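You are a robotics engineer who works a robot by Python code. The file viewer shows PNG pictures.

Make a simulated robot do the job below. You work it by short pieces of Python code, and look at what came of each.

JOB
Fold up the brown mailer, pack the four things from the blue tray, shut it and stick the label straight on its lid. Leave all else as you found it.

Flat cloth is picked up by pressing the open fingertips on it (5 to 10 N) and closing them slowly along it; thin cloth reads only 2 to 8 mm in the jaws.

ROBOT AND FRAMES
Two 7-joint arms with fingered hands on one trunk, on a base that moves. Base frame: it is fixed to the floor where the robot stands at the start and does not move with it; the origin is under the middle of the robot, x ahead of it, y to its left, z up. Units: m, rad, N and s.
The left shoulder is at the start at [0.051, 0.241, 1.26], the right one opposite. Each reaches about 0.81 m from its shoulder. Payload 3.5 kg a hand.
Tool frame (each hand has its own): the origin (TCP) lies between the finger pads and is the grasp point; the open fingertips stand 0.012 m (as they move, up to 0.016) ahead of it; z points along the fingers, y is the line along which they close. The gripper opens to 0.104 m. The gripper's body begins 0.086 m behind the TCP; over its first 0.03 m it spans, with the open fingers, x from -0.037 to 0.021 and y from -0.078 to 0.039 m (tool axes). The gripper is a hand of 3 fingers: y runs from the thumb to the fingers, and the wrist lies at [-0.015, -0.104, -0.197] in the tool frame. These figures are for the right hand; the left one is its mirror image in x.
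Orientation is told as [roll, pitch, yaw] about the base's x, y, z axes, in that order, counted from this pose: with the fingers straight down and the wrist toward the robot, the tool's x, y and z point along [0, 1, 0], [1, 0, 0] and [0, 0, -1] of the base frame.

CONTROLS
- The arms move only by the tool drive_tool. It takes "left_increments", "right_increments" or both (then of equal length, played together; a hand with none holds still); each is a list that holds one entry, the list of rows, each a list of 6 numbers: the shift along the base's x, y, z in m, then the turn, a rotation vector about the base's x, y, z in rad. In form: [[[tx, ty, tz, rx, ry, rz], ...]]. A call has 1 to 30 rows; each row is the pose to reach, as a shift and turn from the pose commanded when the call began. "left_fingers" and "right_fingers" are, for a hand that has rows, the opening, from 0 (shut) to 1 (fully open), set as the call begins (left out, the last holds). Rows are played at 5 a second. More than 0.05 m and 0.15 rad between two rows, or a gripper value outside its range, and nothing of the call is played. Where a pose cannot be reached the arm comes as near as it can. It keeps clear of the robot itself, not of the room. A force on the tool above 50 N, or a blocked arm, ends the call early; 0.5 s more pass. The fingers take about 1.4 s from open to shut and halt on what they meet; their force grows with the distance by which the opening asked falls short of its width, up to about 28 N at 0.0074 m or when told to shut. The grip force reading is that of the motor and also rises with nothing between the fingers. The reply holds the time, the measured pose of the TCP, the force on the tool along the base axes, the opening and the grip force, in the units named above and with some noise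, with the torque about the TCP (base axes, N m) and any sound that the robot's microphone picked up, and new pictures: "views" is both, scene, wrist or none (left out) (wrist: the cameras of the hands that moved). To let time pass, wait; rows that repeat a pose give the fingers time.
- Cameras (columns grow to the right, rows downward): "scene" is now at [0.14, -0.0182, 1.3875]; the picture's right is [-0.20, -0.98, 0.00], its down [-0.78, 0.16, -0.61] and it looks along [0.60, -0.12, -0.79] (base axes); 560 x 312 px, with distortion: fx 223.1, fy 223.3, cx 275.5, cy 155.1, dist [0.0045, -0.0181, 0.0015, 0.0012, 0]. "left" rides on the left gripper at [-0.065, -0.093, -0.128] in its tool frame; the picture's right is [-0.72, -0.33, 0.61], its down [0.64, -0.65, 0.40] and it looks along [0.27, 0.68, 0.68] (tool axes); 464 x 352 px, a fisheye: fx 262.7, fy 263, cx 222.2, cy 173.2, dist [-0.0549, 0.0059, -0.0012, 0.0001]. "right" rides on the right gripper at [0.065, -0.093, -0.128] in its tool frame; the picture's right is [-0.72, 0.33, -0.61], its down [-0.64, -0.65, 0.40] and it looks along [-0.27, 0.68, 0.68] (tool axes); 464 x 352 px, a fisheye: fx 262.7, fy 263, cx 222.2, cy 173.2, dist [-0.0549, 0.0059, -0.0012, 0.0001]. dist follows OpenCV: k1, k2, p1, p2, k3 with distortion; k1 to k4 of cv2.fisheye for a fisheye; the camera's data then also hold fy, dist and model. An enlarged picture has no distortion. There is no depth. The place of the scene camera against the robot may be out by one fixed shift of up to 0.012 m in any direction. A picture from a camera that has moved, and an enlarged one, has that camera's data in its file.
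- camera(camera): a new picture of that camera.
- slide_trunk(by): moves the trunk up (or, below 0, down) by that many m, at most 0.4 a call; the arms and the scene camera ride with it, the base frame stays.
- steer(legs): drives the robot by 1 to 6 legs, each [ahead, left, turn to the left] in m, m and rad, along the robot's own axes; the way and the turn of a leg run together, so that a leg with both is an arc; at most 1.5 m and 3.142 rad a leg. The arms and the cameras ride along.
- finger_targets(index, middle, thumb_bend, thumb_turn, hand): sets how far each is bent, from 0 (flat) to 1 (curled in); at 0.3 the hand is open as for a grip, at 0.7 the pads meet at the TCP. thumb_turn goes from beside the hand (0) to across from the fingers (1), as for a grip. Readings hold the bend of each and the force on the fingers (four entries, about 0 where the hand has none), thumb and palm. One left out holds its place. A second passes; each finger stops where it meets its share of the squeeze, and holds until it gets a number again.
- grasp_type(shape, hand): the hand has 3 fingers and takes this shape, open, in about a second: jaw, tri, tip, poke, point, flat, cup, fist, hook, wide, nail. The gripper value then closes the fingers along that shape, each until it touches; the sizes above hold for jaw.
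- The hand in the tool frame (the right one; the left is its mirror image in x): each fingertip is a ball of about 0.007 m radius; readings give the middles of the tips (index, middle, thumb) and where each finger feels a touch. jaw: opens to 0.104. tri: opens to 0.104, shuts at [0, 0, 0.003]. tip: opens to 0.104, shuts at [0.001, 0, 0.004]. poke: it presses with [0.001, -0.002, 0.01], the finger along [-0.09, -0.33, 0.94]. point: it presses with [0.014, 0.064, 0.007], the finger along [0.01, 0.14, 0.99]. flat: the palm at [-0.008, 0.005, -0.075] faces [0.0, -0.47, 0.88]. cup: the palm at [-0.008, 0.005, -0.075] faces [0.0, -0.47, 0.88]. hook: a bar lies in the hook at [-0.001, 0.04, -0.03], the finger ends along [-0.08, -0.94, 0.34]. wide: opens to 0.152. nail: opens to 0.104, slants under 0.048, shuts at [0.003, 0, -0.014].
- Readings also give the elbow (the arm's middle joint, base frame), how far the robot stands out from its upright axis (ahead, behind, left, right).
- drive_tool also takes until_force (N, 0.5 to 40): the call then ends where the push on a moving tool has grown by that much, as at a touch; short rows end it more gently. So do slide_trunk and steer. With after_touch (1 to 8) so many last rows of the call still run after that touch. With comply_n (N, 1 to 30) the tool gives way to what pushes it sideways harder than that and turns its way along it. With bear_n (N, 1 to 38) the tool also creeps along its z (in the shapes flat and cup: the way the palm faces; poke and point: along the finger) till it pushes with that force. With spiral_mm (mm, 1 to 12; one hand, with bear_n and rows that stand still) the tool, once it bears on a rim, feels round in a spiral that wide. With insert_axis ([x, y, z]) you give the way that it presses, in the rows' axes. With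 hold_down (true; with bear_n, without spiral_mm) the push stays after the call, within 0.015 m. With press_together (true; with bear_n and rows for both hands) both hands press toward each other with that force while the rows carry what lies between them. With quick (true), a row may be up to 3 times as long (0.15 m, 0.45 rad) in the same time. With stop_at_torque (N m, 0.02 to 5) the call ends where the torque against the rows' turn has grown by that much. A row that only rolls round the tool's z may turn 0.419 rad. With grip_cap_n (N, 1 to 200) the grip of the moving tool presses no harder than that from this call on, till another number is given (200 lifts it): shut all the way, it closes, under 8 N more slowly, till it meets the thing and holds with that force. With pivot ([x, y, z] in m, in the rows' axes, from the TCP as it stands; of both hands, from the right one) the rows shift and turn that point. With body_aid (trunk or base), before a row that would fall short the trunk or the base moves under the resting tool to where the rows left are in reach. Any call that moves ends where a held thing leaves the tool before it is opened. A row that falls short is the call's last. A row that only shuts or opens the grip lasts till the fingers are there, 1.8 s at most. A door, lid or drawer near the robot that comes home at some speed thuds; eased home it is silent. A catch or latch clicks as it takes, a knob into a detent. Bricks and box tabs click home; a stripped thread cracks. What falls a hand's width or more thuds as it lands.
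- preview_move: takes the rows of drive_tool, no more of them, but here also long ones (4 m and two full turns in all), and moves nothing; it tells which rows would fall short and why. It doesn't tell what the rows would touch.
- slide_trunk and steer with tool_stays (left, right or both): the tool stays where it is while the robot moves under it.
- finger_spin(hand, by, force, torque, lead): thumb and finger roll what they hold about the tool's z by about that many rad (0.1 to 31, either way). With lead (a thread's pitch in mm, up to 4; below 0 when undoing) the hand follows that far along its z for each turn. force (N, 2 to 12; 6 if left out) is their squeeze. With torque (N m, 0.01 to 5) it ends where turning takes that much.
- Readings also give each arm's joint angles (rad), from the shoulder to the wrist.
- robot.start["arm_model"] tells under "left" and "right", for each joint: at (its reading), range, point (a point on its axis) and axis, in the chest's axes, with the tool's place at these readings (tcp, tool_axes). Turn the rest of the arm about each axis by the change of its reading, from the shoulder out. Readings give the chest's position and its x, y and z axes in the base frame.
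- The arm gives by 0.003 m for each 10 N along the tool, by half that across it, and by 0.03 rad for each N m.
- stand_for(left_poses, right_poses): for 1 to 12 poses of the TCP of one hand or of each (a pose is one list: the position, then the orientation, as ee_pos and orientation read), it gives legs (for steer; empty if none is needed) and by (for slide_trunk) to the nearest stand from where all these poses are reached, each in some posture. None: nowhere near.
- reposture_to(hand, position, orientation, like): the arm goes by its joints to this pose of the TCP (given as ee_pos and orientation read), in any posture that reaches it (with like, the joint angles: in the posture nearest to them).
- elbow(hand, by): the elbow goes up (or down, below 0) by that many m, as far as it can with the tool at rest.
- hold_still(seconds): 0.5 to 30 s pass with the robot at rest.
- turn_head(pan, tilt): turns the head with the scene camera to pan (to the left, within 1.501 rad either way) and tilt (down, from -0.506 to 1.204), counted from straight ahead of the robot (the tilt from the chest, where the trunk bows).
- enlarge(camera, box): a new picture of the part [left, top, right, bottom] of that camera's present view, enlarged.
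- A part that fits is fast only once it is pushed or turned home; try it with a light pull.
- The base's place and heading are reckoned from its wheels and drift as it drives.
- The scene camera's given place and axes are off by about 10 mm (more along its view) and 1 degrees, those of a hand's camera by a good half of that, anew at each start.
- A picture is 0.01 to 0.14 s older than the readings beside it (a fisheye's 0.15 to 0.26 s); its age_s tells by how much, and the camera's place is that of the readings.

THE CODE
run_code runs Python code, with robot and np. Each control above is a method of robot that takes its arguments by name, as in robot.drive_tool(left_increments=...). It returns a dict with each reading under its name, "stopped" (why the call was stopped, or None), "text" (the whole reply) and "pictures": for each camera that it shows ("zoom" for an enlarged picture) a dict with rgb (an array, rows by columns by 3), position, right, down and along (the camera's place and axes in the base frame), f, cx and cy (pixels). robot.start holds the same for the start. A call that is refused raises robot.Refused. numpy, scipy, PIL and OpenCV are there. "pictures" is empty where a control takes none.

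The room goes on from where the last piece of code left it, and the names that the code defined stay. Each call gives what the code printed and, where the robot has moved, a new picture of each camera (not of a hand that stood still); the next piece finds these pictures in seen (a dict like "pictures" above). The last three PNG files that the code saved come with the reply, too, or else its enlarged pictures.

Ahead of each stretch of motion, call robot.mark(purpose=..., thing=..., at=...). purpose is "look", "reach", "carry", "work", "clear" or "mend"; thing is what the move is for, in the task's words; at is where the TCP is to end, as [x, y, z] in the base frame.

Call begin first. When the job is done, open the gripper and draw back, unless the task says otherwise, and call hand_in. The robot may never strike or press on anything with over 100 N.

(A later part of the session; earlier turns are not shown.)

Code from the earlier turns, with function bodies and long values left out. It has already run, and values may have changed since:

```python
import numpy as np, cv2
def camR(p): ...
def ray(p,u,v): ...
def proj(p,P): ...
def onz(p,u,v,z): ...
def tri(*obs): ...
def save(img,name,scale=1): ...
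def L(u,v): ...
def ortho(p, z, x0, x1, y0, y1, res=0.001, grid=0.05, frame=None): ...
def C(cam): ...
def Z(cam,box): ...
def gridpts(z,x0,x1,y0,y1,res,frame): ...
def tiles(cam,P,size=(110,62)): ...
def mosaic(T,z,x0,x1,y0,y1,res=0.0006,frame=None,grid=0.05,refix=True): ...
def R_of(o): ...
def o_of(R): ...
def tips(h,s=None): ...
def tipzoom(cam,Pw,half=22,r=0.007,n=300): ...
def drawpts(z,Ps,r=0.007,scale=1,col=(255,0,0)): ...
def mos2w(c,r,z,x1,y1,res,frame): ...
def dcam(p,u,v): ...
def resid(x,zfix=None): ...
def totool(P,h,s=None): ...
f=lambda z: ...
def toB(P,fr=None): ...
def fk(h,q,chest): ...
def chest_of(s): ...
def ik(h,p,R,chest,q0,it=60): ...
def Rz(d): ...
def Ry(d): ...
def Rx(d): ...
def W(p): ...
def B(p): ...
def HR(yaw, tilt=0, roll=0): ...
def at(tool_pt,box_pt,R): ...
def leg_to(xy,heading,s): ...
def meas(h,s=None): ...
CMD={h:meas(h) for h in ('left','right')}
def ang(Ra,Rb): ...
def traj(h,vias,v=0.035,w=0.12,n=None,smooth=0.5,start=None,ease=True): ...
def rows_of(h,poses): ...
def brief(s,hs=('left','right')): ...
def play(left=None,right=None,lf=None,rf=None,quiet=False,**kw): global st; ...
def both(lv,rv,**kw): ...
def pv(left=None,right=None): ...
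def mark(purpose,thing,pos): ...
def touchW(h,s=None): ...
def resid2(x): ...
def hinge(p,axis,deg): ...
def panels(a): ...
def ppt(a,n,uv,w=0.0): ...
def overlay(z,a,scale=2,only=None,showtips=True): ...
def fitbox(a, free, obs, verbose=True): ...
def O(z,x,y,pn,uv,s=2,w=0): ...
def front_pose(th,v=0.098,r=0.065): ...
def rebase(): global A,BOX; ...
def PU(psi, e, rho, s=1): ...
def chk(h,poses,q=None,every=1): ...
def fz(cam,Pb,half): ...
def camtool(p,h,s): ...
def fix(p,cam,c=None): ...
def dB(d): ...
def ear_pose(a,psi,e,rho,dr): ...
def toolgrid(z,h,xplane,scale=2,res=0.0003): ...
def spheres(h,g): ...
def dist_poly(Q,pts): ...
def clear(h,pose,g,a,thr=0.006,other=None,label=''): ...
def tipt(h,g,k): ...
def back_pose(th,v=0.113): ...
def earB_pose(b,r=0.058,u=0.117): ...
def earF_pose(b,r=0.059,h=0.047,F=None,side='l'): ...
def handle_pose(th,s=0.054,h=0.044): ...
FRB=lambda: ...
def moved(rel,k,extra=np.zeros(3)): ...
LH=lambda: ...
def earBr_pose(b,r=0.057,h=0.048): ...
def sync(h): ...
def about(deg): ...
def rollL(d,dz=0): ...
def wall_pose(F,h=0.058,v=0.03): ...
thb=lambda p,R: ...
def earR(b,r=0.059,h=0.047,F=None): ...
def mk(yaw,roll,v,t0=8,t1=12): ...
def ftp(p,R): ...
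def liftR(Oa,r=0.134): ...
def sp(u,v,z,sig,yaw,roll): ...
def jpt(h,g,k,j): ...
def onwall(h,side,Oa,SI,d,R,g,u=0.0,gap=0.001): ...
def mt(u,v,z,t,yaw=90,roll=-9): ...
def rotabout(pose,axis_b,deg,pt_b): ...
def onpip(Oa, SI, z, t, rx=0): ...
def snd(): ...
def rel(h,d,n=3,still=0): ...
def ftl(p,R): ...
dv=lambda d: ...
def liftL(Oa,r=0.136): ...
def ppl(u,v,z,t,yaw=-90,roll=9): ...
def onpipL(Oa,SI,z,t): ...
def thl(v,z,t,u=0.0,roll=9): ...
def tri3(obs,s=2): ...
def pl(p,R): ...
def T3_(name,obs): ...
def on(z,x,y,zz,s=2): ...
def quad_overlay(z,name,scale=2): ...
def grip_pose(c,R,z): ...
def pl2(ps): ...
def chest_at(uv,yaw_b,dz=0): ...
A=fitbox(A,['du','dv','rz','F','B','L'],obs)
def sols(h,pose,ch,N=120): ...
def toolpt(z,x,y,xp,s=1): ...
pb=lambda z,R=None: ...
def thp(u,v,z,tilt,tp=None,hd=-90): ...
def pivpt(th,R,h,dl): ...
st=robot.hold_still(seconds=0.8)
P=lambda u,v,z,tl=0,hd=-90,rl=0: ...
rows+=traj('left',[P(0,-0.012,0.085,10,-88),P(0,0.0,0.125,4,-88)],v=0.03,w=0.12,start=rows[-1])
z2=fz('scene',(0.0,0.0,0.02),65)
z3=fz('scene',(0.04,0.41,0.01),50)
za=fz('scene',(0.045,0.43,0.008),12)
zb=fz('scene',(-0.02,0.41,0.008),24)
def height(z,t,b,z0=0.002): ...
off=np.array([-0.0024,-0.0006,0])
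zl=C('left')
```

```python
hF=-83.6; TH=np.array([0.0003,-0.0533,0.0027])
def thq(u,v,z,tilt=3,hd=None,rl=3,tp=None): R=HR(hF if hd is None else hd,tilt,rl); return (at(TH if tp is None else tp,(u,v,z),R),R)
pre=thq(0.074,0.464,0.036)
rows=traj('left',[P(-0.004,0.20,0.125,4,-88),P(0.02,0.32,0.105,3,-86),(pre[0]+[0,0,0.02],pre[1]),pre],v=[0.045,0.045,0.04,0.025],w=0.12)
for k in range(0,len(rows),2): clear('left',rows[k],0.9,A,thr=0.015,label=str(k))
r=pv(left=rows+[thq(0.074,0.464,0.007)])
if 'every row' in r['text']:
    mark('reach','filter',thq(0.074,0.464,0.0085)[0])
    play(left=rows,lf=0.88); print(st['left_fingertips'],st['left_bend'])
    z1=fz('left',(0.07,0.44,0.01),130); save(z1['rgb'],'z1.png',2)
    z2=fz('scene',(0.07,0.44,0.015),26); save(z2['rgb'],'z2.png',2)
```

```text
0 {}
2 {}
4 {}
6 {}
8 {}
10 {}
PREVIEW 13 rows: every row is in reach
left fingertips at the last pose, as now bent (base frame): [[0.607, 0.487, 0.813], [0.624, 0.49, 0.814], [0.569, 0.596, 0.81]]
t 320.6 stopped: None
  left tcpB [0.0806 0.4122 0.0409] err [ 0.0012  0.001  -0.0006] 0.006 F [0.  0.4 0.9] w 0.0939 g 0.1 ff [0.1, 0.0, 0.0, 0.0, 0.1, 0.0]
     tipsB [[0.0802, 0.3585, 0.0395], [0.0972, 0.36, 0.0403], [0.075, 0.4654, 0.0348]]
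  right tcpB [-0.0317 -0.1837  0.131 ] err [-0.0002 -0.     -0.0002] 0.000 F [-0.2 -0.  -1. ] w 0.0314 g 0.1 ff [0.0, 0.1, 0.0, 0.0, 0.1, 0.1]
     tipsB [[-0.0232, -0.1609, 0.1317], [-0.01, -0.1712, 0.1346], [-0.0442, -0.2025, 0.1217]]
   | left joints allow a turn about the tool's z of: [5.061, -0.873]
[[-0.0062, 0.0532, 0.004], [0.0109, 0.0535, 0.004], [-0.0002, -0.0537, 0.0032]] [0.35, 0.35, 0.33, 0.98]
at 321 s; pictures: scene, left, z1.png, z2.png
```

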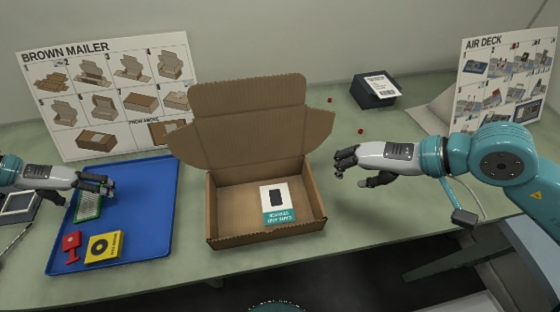

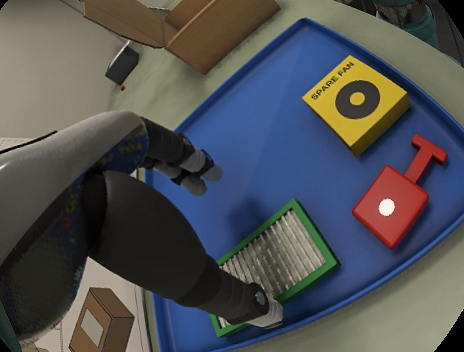

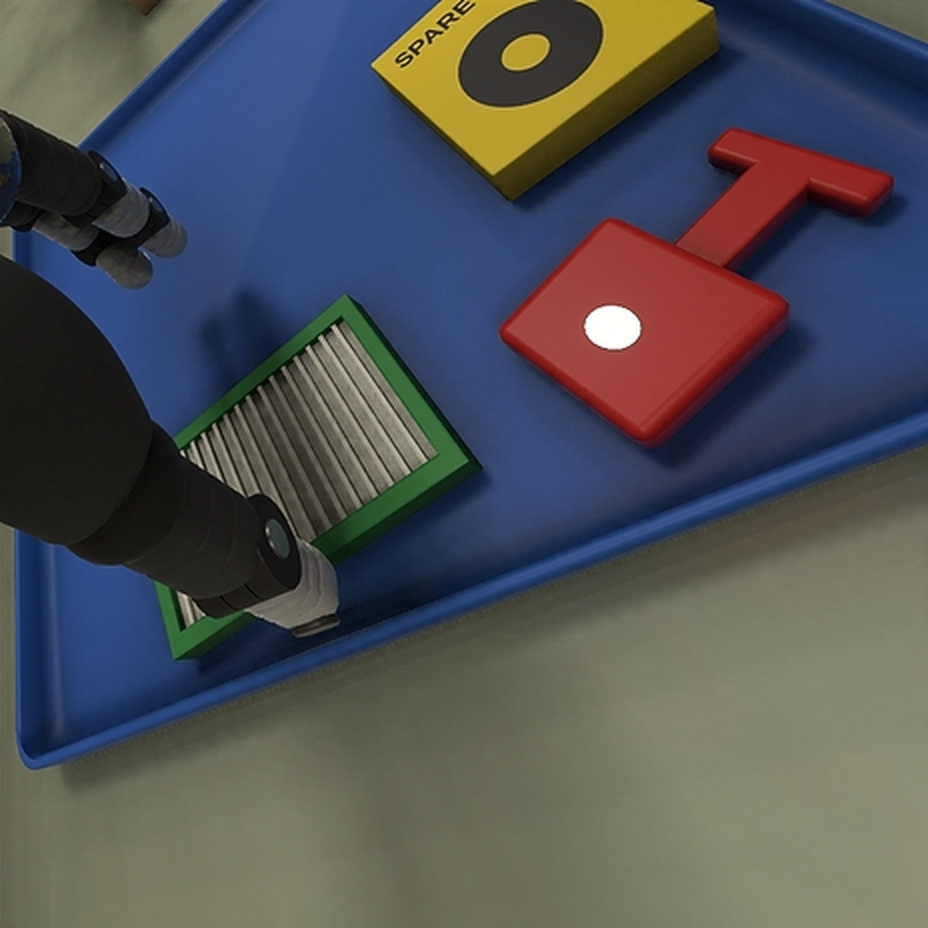

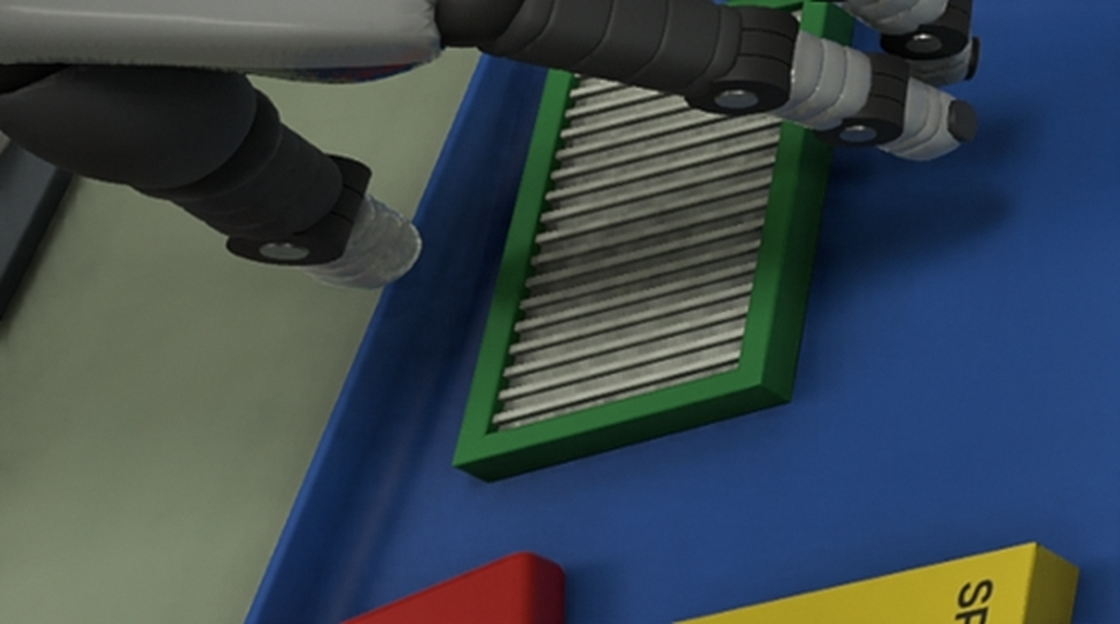

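```python
fc=[on(z1,x,y,0.012) for x,y in [(345,294),(466,459),(174,658)]]; print(np.round(fc,4),np.linalg.norm(fc[0]-fc[1]),np.linalg.norm(fc[2]-fc[1]))
height(z1,(466,459),(482,467))
cF=(fc[0]+fc[2])/2; d=fc[2]-fc[1]; angF=np.degrees(np.arctan2(d[1],d[0])); print(cF,angF)
off=fc[1]-on(z2,453,464,0.012); print('off',off)
for h in (0.014,0.016,0.018):
    print(h,'left inner sil',on(z1,400,607,h).round(4)[:2],on(z1,800,453,h).round(4)[:2],'scene outer sil',(on(z2,470,75,h)+off).round(4)[:2],(on(z2,250,615,h)+off).round(4)[:2])
print('fan',[on(z1,*p,0.0172).round(4) for p in ((372,65),(491,177),(714,8))])
print('float',[on(z1,*p,0.0125).round(4) for p in ((498,332),(606,217),(790,303),(650,444),(612,327),(712,150),(893,180))])
```

```text
[[0.0435 0.3981 0.012 ]
 [0.0373 0.452  0.012 ]
 [0.1348 0.4635 0.012 ]] 0.05421393065565547 0.09815254992754871
[0.0372 0.4523 0.002 ] top z 0.0128 0.0002
[0.0891 0.4308 0.012 ] 6.706556396980236
off [-0.0024 -0.0012  0.    ]
0.014 left inner sil [0.0656 0.4727] [-0.0115  0.4743] scene outer sil [0.1299 0.4777] [0.0115 0.4781]
0.016 left inner sil [0.0647 0.473 ] [-0.0112  0.4745] scene outer sil [0.1284 0.4759] [0.0106 0.4763]
0.018 left inner sil [0.0639 0.4732] [-0.011   0.4748] scene outer sil [0.127  0.4741] [0.0096 0.4745]
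fan [array([-0.0037,  0.3336,  0.0172]), array([-0.0063,  0.3974,  0.0172]), array([-0.0632,  0.3945,  0.0172])]
float [array([0.0154, 0.431 , 0.0125]), array([-0.0182,  0.4207,  0.0125]), array([-0.0281,  0.4533,  0.0125]), array([0.0054, 0.4641, 0.0125]), array([-0.0035,  0.4422,  0.0125]), array([-0.0413,  0.4205,  0.0125]), array([-0.0534,  0.4431,  0.0125])]
at 321 s; pictures: none, as the robot has not moved
```

```python
hF=angF-90
rows=[thq(0.069,0.4640,z) for z in (0.028,0.022,0.017,0.013,0.010,0.008,0.006,0.004)]
play(left=rows,until_force=3,grip_cap_n=7); print(st['left_fingertips'],st['left_bend'])
z1=fz('left',(0.07,0.44,0.01),130); save(z1['rgb'],'z1.png',2)
z2=fz('scene',(0.07,0.43,0.015),26); save(z2['rgb'],'z2.png',2)
```

```text
t 323.0 stopped: stopped in row 8 (left hand): the force on the tool changed by as much as was asked; the commanded pose now lies on the row's line, as far along as the tool got
  left tcpB [0.0723 0.412  0.0146] err [-0.0023  0.0008  0.0051] 0.003 F [-0.2  0.2  1.9] w 0.0887 g 0.1 ff [0.0, 0.0, 0.0, 0.0, 1.0, 0.0]
     tipsB [[0.0724, 0.3583, 0.0131], [0.0894, 0.36, 0.0139], [0.0667, 0.4655, 0.0095]]
  right tcpB [-0.0318 -0.1837  0.1309] err [-0.0003 -0.     -0.0003] 0.001 F [ 0.3  0.  -0.3] w 0.0314 g 0.1 ff [0.1, 0.0, 0.1, 0.0, 0.1, 0.1]
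     tipsB [[-0.0233, -0.1609, 0.1316], [-0.0101, -0.1712, 0.1345], [-0.0443, -0.2025, 0.1216]]
   | left_touch: [-, -, [-0.0013, -0.0594, 0.0081]]
   | left joints allow a turn about the tool's z of: [5.061, -0.873]
   | stopped in row 8 (left hand): the force on the tool changed by as much as was asked; the commanded pose now lies on the row's line, as far along as the tool got
[[-0.0062, 0.0532, 0.004], [0.0109, 0.0535, 0.004], [0.0004, -0.054, 0.0023]] [0.35, 0.35, 0.37, 0.98]
at 323 s; pictures: scene, left, z1.png, z2.png
```

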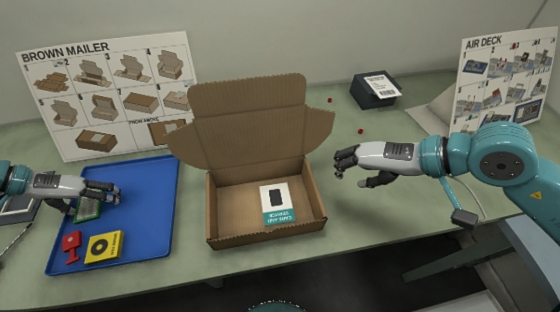

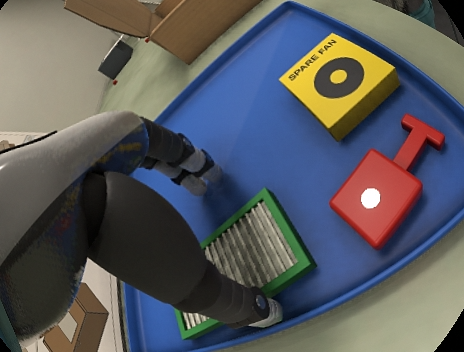

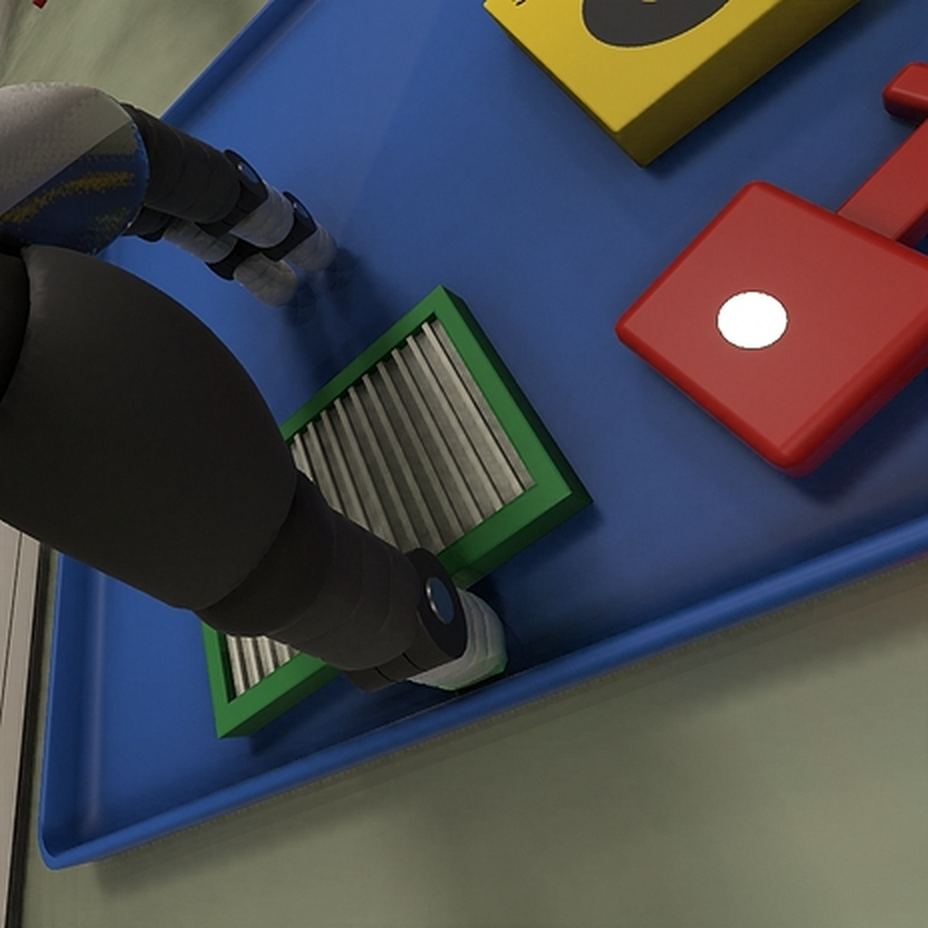

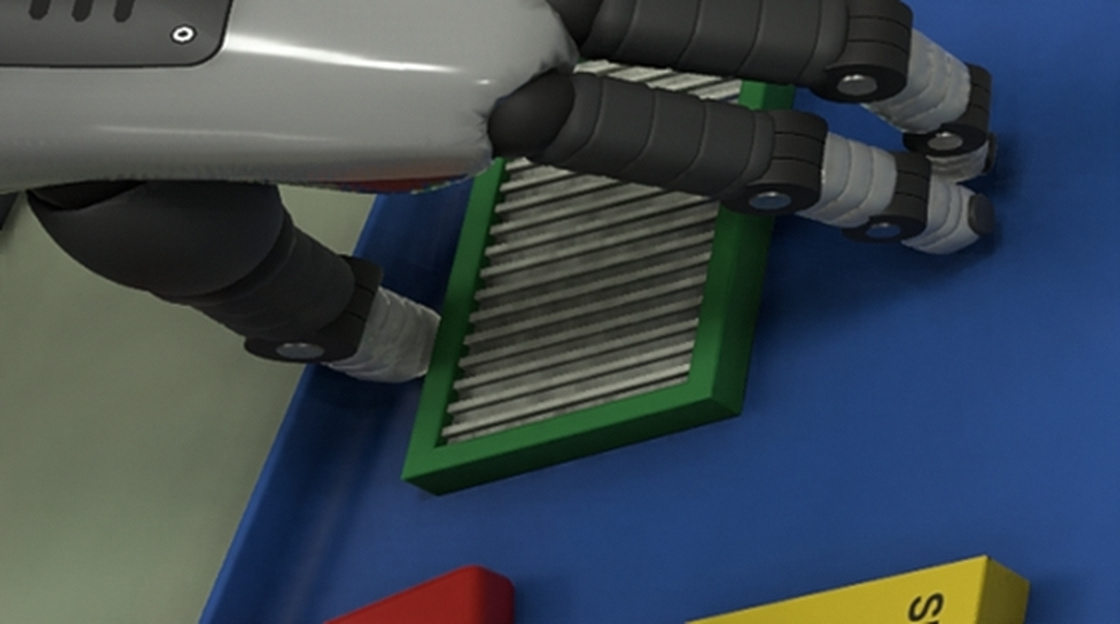

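```python
play(left=[thq(0.0695,0.4625,0.0088,2.2)]*2,grip_cap_n=6,quiet=True)
st=robot.finger_targets(index=0.73,middle=0.73,thumb_bend=0.385,hand='left'); print(st['left_fingertips'],st['left_finger forces'])
if st['left_finger forces'][0]+st['left_finger forces'][1]<3:
    st=robot.hold_still(seconds=1.0)
brief(st,['left']); print(st['left_fingertips'],st['left_bend'])
z1=fz('left',(0.07,0.44,0.01),130); save(z1['rgb'],'z1.png',2)
z2=fz('scene',(0.07,0.43,0.015),26); save(z2['rgb'],'z2.png',2)
```

```text
[[-0.0089, 0.0361, 0.0055], [0.0131, 0.0386, 0.0043], [0.0004, -0.0499, 0.0035]] [0.0, 0.0, 0.1, 0.0, 1.9, 0.0]
t 325.9 stopped: None
  left tcpB [0.0771 0.4094 0.0129] err [ 0.0019 -0.0003 -0.0006] 0.003 F [-0.2 -0.3 -0.1] w 0.0568 g 0.4 ff [0.2, 0.0, 0.1, 0.0, 0.3, 0.0]
     tipsB [[0.0721, 0.3874, 0.0091], [0.092, 0.383, 0.0109], [0.0731, 0.46, 0.0081]]
   | left_mean force: [-0.49, -0.23, 1.86]
   | left_touch: [-, -, [-0.0005, -0.0558, 0.0101]]
   | right_mean force: [-0.13, -0.36, -0.25]
[[-0.0076, 0.0211, 0.0042], [0.0117, 0.0278, 0.0036], [0.0016, -0.0509, 0.003]] [0.59, 0.53, 0.38, 1.0]
at 326 s; pictures: scene, left, z1.png, z2.png
```

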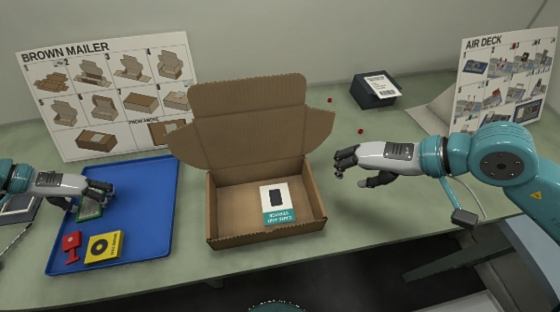

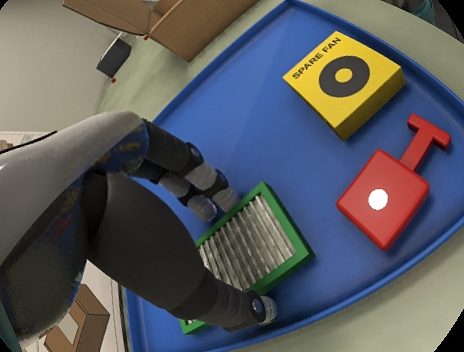

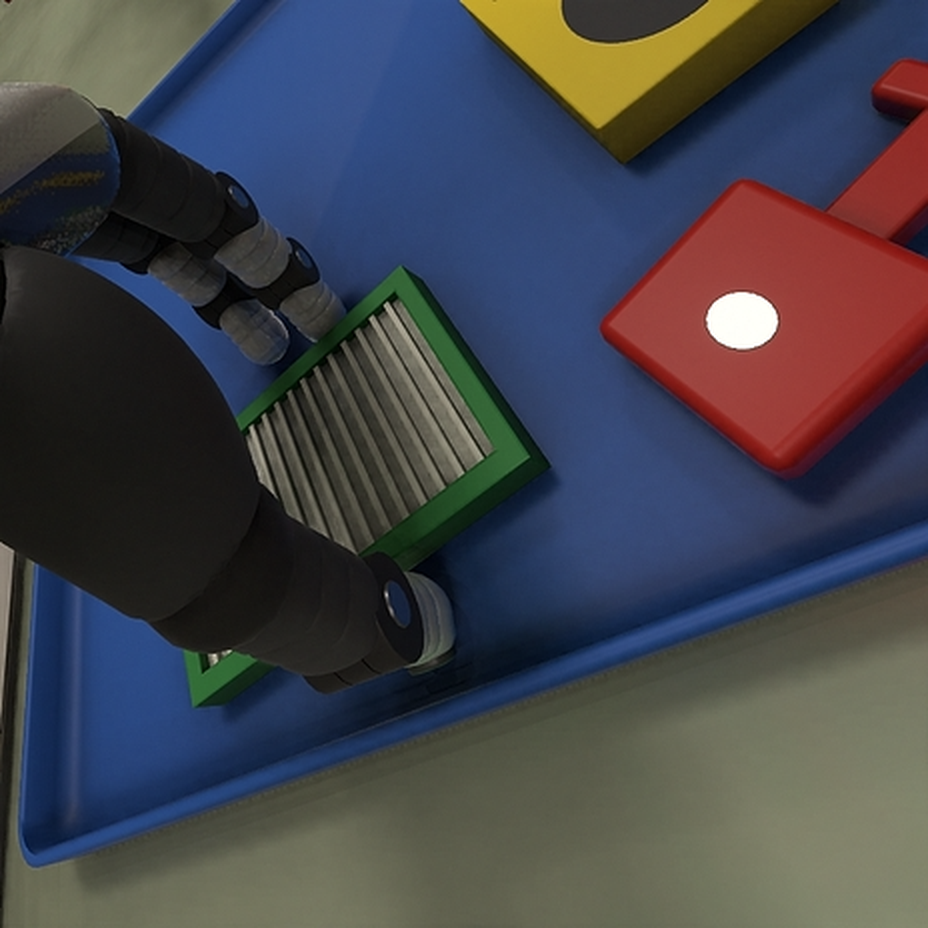

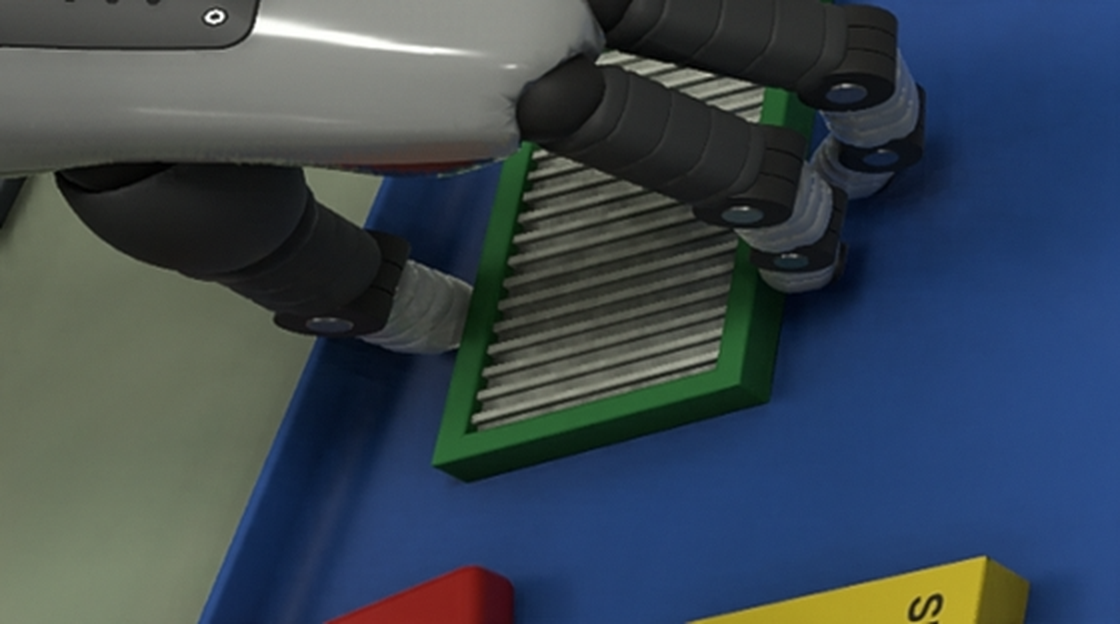

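```python
st=robot.hold_still(seconds=1.0); brief(st,['left']); print(st['left_fingertips'],st['left_bend'])
```

```text
t 326.9 stopped: None
  left tcpB [0.0771 0.4091 0.013 ] err [ 0.0019 -0.0005 -0.0005] 0.003 F [ 0.5  0.2 -0.3] w 0.0543 g 2.0 ff [0.7, 0.3, 0.0, 0.0, 1.3, 0.1]
     tipsB [[0.0723, 0.3908, 0.009], [0.0904, 0.3917, 0.0108], [0.0731, 0.4598, 0.0082]]
   | left_mean force: [0.26, 0.13, 0.95]
   | left_touch: [[-0.0084, 0.0104, 0.0038], [0.011, 0.0122, 0.0028], [0.0021, -0.0462, 0.0026]]
   | right_mean force: [-0.3, 0.2, -0.23]
[[-0.0071, 0.0175, 0.0043], [0.0111, 0.0187, 0.0035], [0.0016, -0.0509, 0.003]] [0.62, 0.62, 0.37, 0.99]
at 327 s; pictures: scene
```

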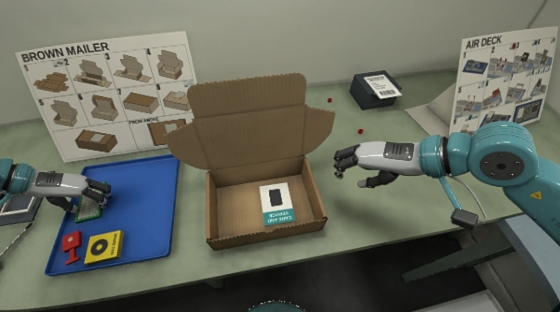

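```python
st=robot.finger_targets(index=0.73,middle=0.73,thumb_bend=0.47,hand='left'); brief(st,['left']); print(st['left_fingertips'],st['left_bend'])
```

```text
t 327.9 stopped: None
  left tcpB [0.0772 0.409  0.0129] err [ 0.002  -0.0006 -0.0006] 0.001 F [-0.   0.2  2.3] w 0.0529 g 4.7 ff [2.7, 2.1, 0.0, 0.1, 5.2, 0.0]
     tipsB [[0.0727, 0.3917, 0.0091], [0.091, 0.393, 0.0099], [0.0725, 0.4592, 0.0087]]
   | left_mean force: [0.31, -0.12, 0.66]
   | left_touch: [[-0.0078, 0.0121, 0.0045], [0.0103, 0.0115, 0.0038], [0.0009, -0.0454, 0.0031]]
   | right_mean force: [-0.01, 0.0, -0.11]
[[-0.0066, 0.0165, 0.0041], [0.0117, 0.0174, 0.0043], [0.001, -0.0505, 0.0023]] [0.62, 0.63, 0.4, 0.99]
at 328 s; pictures: scene
```

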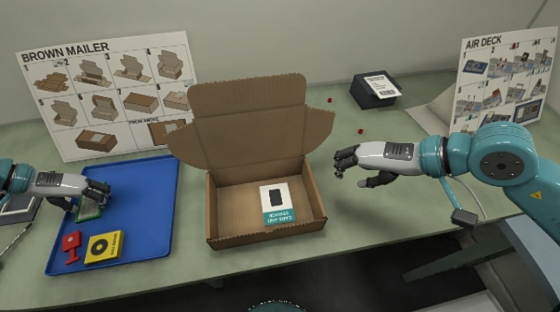

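```python
mark('carry','filter',W((-0.010,-0.045,0.017)))
p,R=CMD['left']
rows=[(p+dv((0,dv_,z)),R) for dv_,z in ((0,0.003),(0,0.009),(-0.002,0.018),(-0.006,0.028))]
play(left=rows); print(st['left_fingertips'])
z1=fz('left',(0.08,0.42,0.035),130); save(z1['rgb'],'z1.png',2)
z2=fz('scene',(0.08,0.42,0.035),26); save(z2['rgb'],'z2.png',2)
```

```text
t 329.1 stopped: None
  left tcpB [0.0774 0.4021 0.0423] err [ 0.0022 -0.0015  0.0008] 0.003 F [ 0.9 -0.1 -0.4] w 0.0529 g 4.4 ff [2.0, 2.3, 0.0, 0.1, 4.5, 0.1]
     tipsB [[0.0729, 0.3848, 0.0385], [0.0912, 0.386, 0.0393], [0.0731, 0.4512, 0.0379]]
  right tcpB [-0.0317 -0.1837  0.1309] err [-0.0002 -0.     -0.0003] 0.001 F [ 0.2 -1.1  1.1] w 0.0314 g 0.1 ff [0.0, 0.0, 0.1, 0.1, 0.0, 0.0]
     tipsB [[-0.0232, -0.1609, 0.1316], [-0.01, -0.1712, 0.1345], [-0.0442, -0.2025, 0.1216]]
   | left_touch: [[-0.0074, 0.0112, 0.0042], [0.0124, 0.0117, 0.0041], [0.002, -0.0453, 0.0023]]
   | left joints allow a turn about the tool's z of: [5.061, -0.873]
[[-0.0066, 0.0165, 0.0041], [0.0117, 0.0174, 0.0043], [0.0012, -0.0494, 0.0027]]
at 329 s; pictures: scene, left, z1.png, z2.png
```

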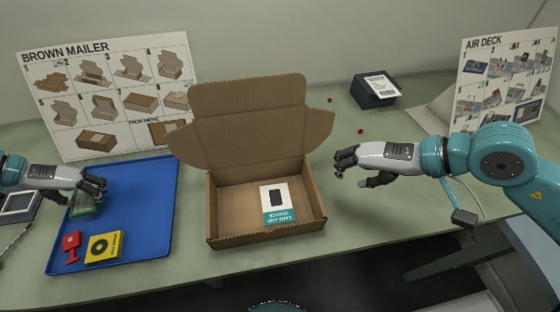

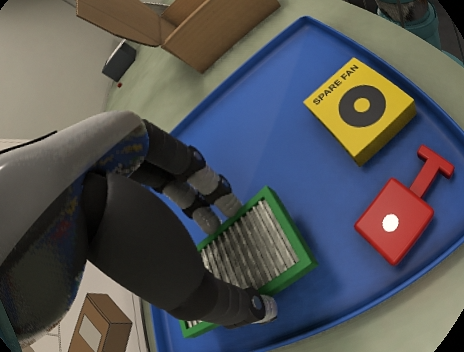

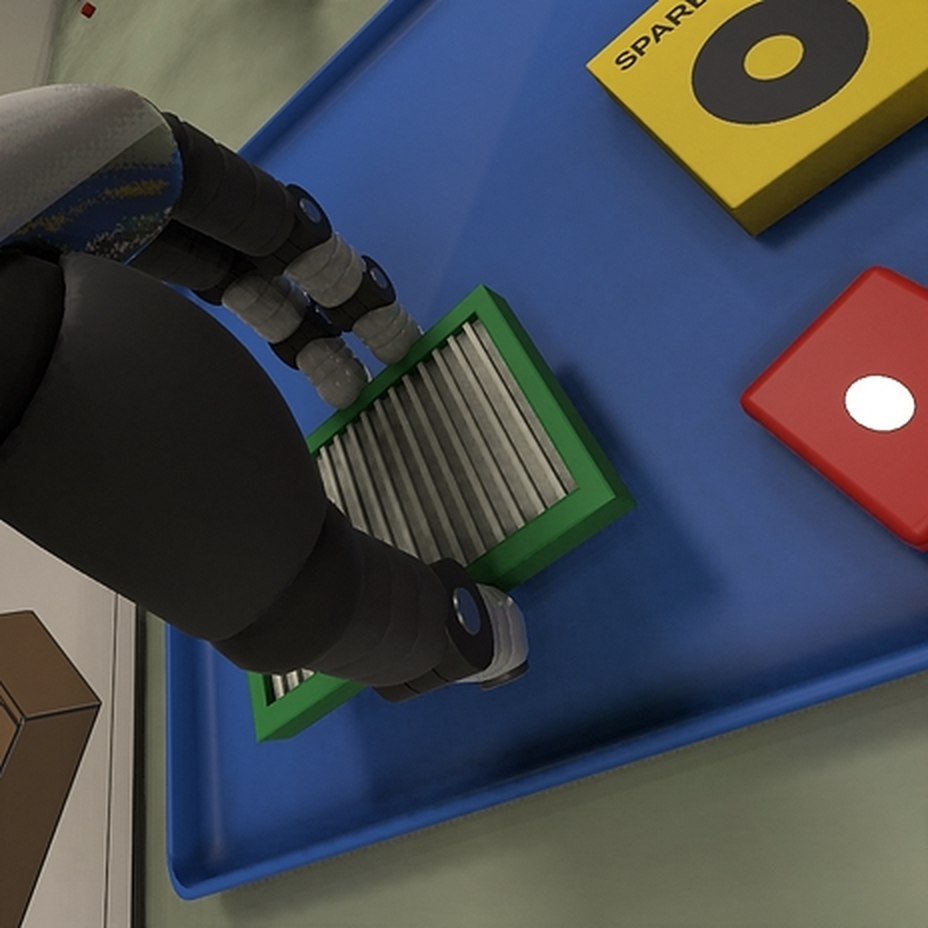

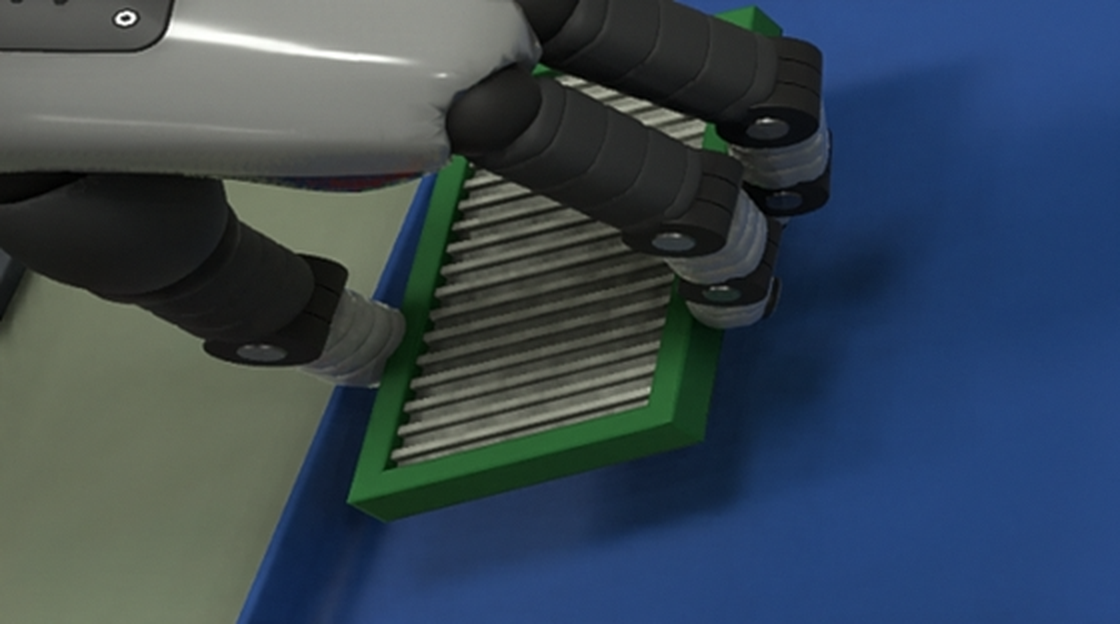

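```python
bc=[on(zl,*p,0.0057) for p in ((632,375),(697,481),(522,590),(484,477))]; print(np.round(bc,4),np.mean(bc,0))
ub,vb=np.mean(bc,0)[:2]
ut,vt=ub-0.013,vb-0.016-0.002
vias=[P(0.030,0.33,0.085,2.2,-86,3),P(-0.008,0.21,0.112,2.2,-90,3),P(-0.008,0.03,0.110,2.2,-90,3),P(ut,vt+0.005,0.075,2.2,-90,3),P(ut,vt,0.026,2.2,-90,3)]
rows=traj('left',vias,v=[0.04,0.045,0.045,0.04,0.03],w=0.12)+[P(ut,vt,0.020,2.2,-90,3),P(ut,vt,0.017,2.2,-90,3)]
fk_=np.array([[x,y,0.011] for x in np.linspace(-0.037,0.063,5) for y in (-0.044,0.012)])
mn=9
for k in range(len(rows)-3):
    Qb=B(rows[k][0]+fk_@rows[k][1].T); mn=min(mn,min(dist_poly((Qb-T_[:3,3])@T_[:3,:3],pts).min() for pn,(T_,pts) in panels(A).items() if not pn.startswith('slot')))
    res=clear('left',rows[k],0.85,A,thr=0.012,label=str(k))
print('filter clearance',mn)
r=pv(left=rows)
if 'every row' in r['text'] and mn>0.012:
    mark('carry','filter',rows[-1][0])
    play(left=rows); print(st['left_fingertips'])
    z2=fz('scene',(0.0,0.0,0.02),65); save(z2['rgb'],'z2.png',2)
```

```text
[[-0.0509 -0.0699  0.0057]
 [-0.0489  0.001   0.0057]
 [ 0.0555 -0.0012  0.0057]
 [ 0.0522 -0.0751  0.0057]] [ 0.002  -0.0363  0.0057]
0 {}
1 {}
2 {}
3 {}
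4 {}
5 {}
6 {}
7 {}
8 {}
9 {}
10 {}
11 {}
12 {'m_dist|Ir': 5, 'm_dist|Sr': 6, 'm_mid|Sr': 9, 'm_mid|Ir': 10, 'm_tip|Ir': 11, 'm_dist|Or': 12, 'i_tip|Ir': 12}
13 {'m_mid|Ir': -4, 'm_mid|Sr': -3, 'm_dist|Ir': -3, 'm_mid|Or': 3, 'm_dist|eFr': 4, 'm_mid|eFr': 4, 'm_dist|Or': 4, 'm_tip|Ir': 4, 'm_mid|eBr': 5, 'm_dist|eBr': 5, 'i_tip|Ir': 6, 'i_dist|Ir': 7, 'm_tip|eFr': 10, 'i_tip|eFr': 10, 'm_tip|eBr': 10, 'i_dist|eFr': 11, 'm_tip|Or': 12}
filter clearance 0.023151494471053108
PREVIEW 17 rows: every row is in reach
left fingertips at the last pose, as now bent (base frame): [[0.632, 0.049, 0.815], [0.65, 0.055, 0.816], [0.622, 0.116, 0.814]]
t 332.8 stopped: None
  left tcpB [-0.0096 -0.0547  0.0199] err [ 0.0014 -0.0004  0.0029] 0.009 F [-0.2  0.8  5.8] w 0.0533 g 6.0 ff [1.8, 2.1, 0.1, 0.1, 8.0, 0.0]
     tipsB [[-0.0159, -0.0714, 0.0161], [0.002, -0.072, 0.0173], [-0.0078, -0.0042, 0.0151]]
  right tcpB [-0.0319 -0.1835  0.1312] err [-0.0005  0.0001  0.    ] 0.000 F [ 0.3  1.1 -0.6] w 0.0314 g 0.1 ff [0.0, 0.0, 0.0, 0.0, 0.0, 0.0]
     tipsB [[-0.0235, -0.1608, 0.1319], [-0.0103, -0.1711, 0.1348], [-0.0444, -0.2023, 0.1219]]
   | left_touch: [[-0.0065, 0.0116, 0.0042], [0.0119, 0.0109, 0.0033], [0.0003, -0.0503, 0.0048]]
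   | left joints allow a turn about the tool's z of: [1.745, -0.524]
[[-0.0066, 0.0165, 0.0041], [0.0113, 0.0173, 0.0039], [0.002, -0.0506, 0.0028]]
at 333 s; pictures: scene, left, z2.png
```

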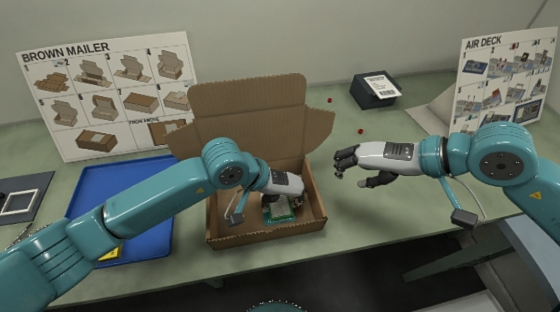

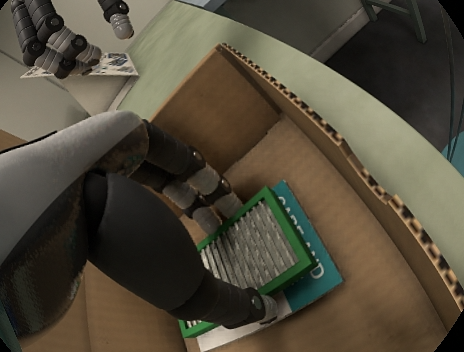

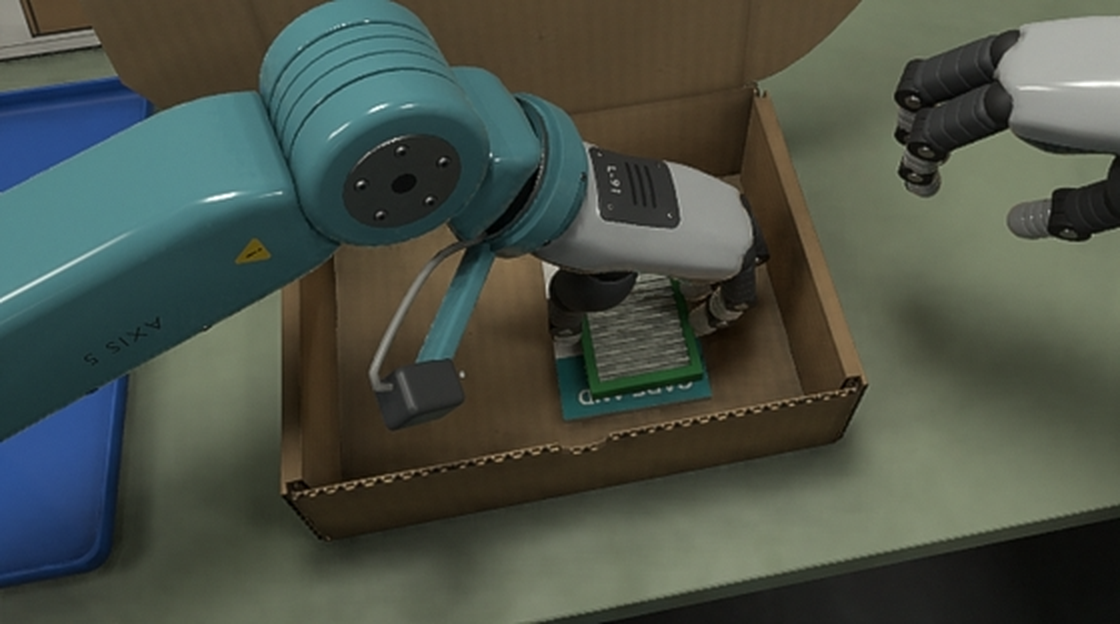

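```python
mark('clear','filter',W((-0.01,-0.03,0.11)))
st=robot.finger_targets(index=0.55,middle=0.55,thumb_bend=0.33,hand='left')
print(st['left_finger forces'],st['left_fingertips'])
cN=np.array([-0.0340,0.3645]); hN=-87.3
pN=lambda z:(at((0.002,0,0),(cN[0],cN[1],z),HR(hN,0.6,3)),HR(hN,0.6,3))
sync('left')
rows=traj('left',[P(ut,vt+0.002,0.05,2.2,-90,3),P(-0.012,vt+0.02,0.105,2,-90,3)],v=[0.025,0.04],w=0.12,ease=False)
play(left=rows,quiet=True,grip_cap_n=10)
rows=traj('left',[P(-0.02,0.06,0.118,1,-89,3),P(-0.028,0.22,0.112,1,-88,3),P(-0.034,0.34,0.075,0.6,hN,3),pN(0.042)],v=[0.045,0.045,0.04,0.03],w=0.12)
r=pv(left=rows+[pN(0.012)])
if 'every row' in r['text']:
    mark('reach','spare fan',pN(0.014)[0])
    play(left=rows,lf=0.76); print(st['left_fingertips'])
    z1=fz('left',(-0.03,0.39,0.015),140); save(z1['rgb'],'z1.png',2)
    z2=fz('scene',(0.0,0.0,0.02),65); save(z2['rgb'],'z2.png',2)
```

```text
[0.0, 0.0, 0.0, 0.0, 0.4, 0.0] [[-0.0072, 0.0239, 0.0037], [0.0113, 0.0258, 0.0048], [0.007, -0.0603, 0.0011]]
PREVIEW 13 rows: every row is in reach
left fingertips at the last pose, as now bent (base frame): [[0.495, 0.436, 0.811], [0.512, 0.441, 0.812], [0.479, 0.516, 0.812]]
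t 338.0 stopped: None
  left tcpB [-0.0359  0.3633  0.0433] err [ 0.0001 -0.0011  0.0014] 0.006 F [ 0.4 -0.1  0.1] w 0.081 g 0.1 ff [0.0, 0.1, 0.0, 0.0, 0.0, 0.1]
     tipsB [[-0.0405, 0.3166, 0.0396], [-0.0228, 0.317, 0.0406], [-0.0382, 0.4099, 0.0396]]
  right tcpB [-0.0316 -0.1836  0.131 ] err [-0.0002  0.0001 -0.0002] 0.001 F [ 0.4 -0.5  0.4] w 0.0314 g 0.0 ff [0.0, 0.0, 0.0, 0.0, 0.0, 0.0]
     tipsB [[-0.0232, -0.1608, 0.1317], [-0.01, -0.1711, 0.1346], [-0.0441, -0.2024, 0.1217]]
   | left joints allow a turn about the tool's z of: [4.014, -0.524]
[[-0.0073, 0.0464, 0.004], [0.0105, 0.0469, 0.0039], [-0.0001, -0.0467, 0.003]]
at 338 s; pictures: scene, left, z1.png, z2.png
```

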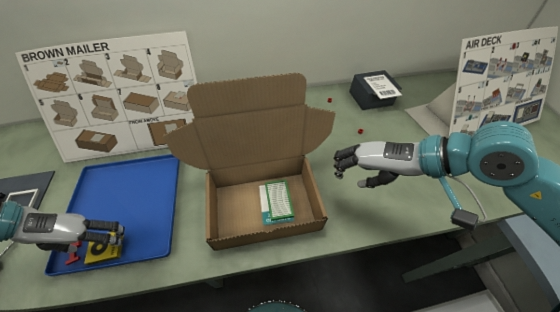

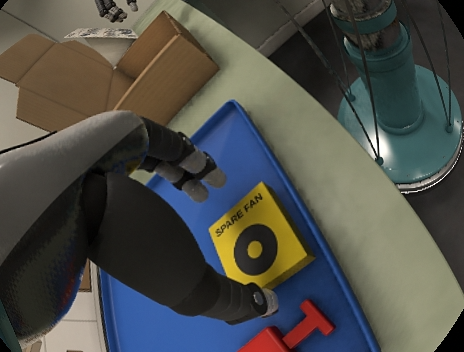

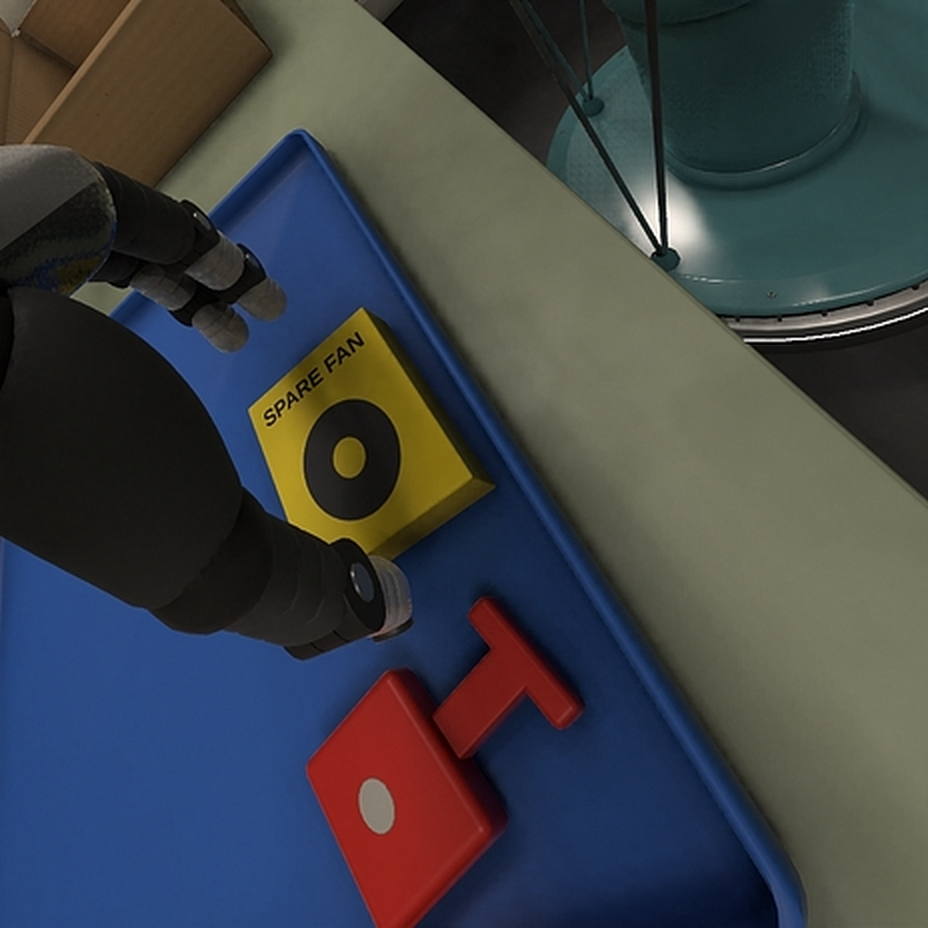

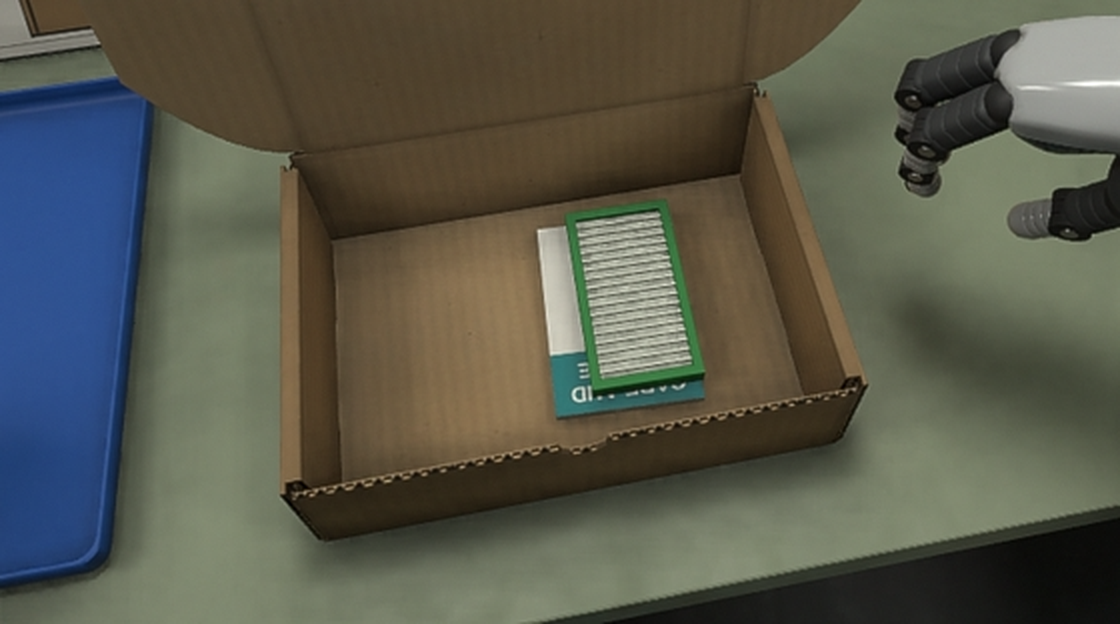

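```python
c=[on(z1,*p,0.0172) for p in ((248,410),(362,307),(473,476))]; print(np.round(c,4)); cN=(c[0]+c[2])/2; print(cN)
print('booklet left',on(z2,551,355,0.0057).round(4),'filter left',on(z2,582,300,0.0157).round(4),'floor corners',on(z2,333,240,0).round(4),on(z2,741,175,0).round(4))
rows=[pN(z) for z in (0.032,0.023,0.018,0.0158)]
play(left=rows,quiet=True)
play(left=[CMD['left']],lf=0.0,grip_cap_n=9); print(st['left_fingertips'])
```

```text
[[-0.0029  0.33    0.0172]
 [-0.0606  0.327   0.0172]
 [-0.0644  0.3923  0.0172]]
[-0.0337  0.3611  0.0172]
booklet left [-0.015   0.0078  0.0057] filter left [ 0.007  -0.0123  0.0157] floor corners [0.0762 0.1154 0.    ] [ 0.0739 -0.1159  0.    ]
t 341.0 stopped: None
  left tcpB [-0.0365  0.3618  0.0168] err [-0.0004  0.0004  0.0007] 0.002 F [0.4 0.3 0.1] w 0.0597 g 9.1 ff [4.9, 3.0, 0.0, 0.0, 7.9, 0.2]
     tipsB [[-0.0405, 0.3273, 0.0123], [-0.0236, 0.3275, 0.0143], [-0.0384, 0.4036, 0.0134]]
  right tcpB [-0.0316 -0.1836  0.1309] err [-0.0002  0.0001 -0.0003] 0.001 F [ 0.4  0.3 -0.7] w 0.0314 g 0.0 ff [0.0, 0.0, 0.0, 0.0, 0.0, 0.0]
     tipsB [[-0.0232, -0.1608, 0.1316], [-0.01, -0.1711, 0.1345], [-0.0441, -0.2024, 0.1216]]
   | left_mean force: [-0.02, -0.1, -0.19]
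   | left_touch: [[-0.0066, 0.0309, 0.0032], [0.0106, 0.029, 0.0037], [-0.0002, -0.0363, 0.0031]]
   | right_mean force: [0.15, 0.13, -0.14]
   | left joints allow a turn about the tool's z of: [4.014, -0.524]
[[-0.0059, 0.0342, 0.0046], [0.0111, 0.0348, 0.0035], [0.0, -0.0419, 0.0029]]
at 341 s; pictures: scene, left
```

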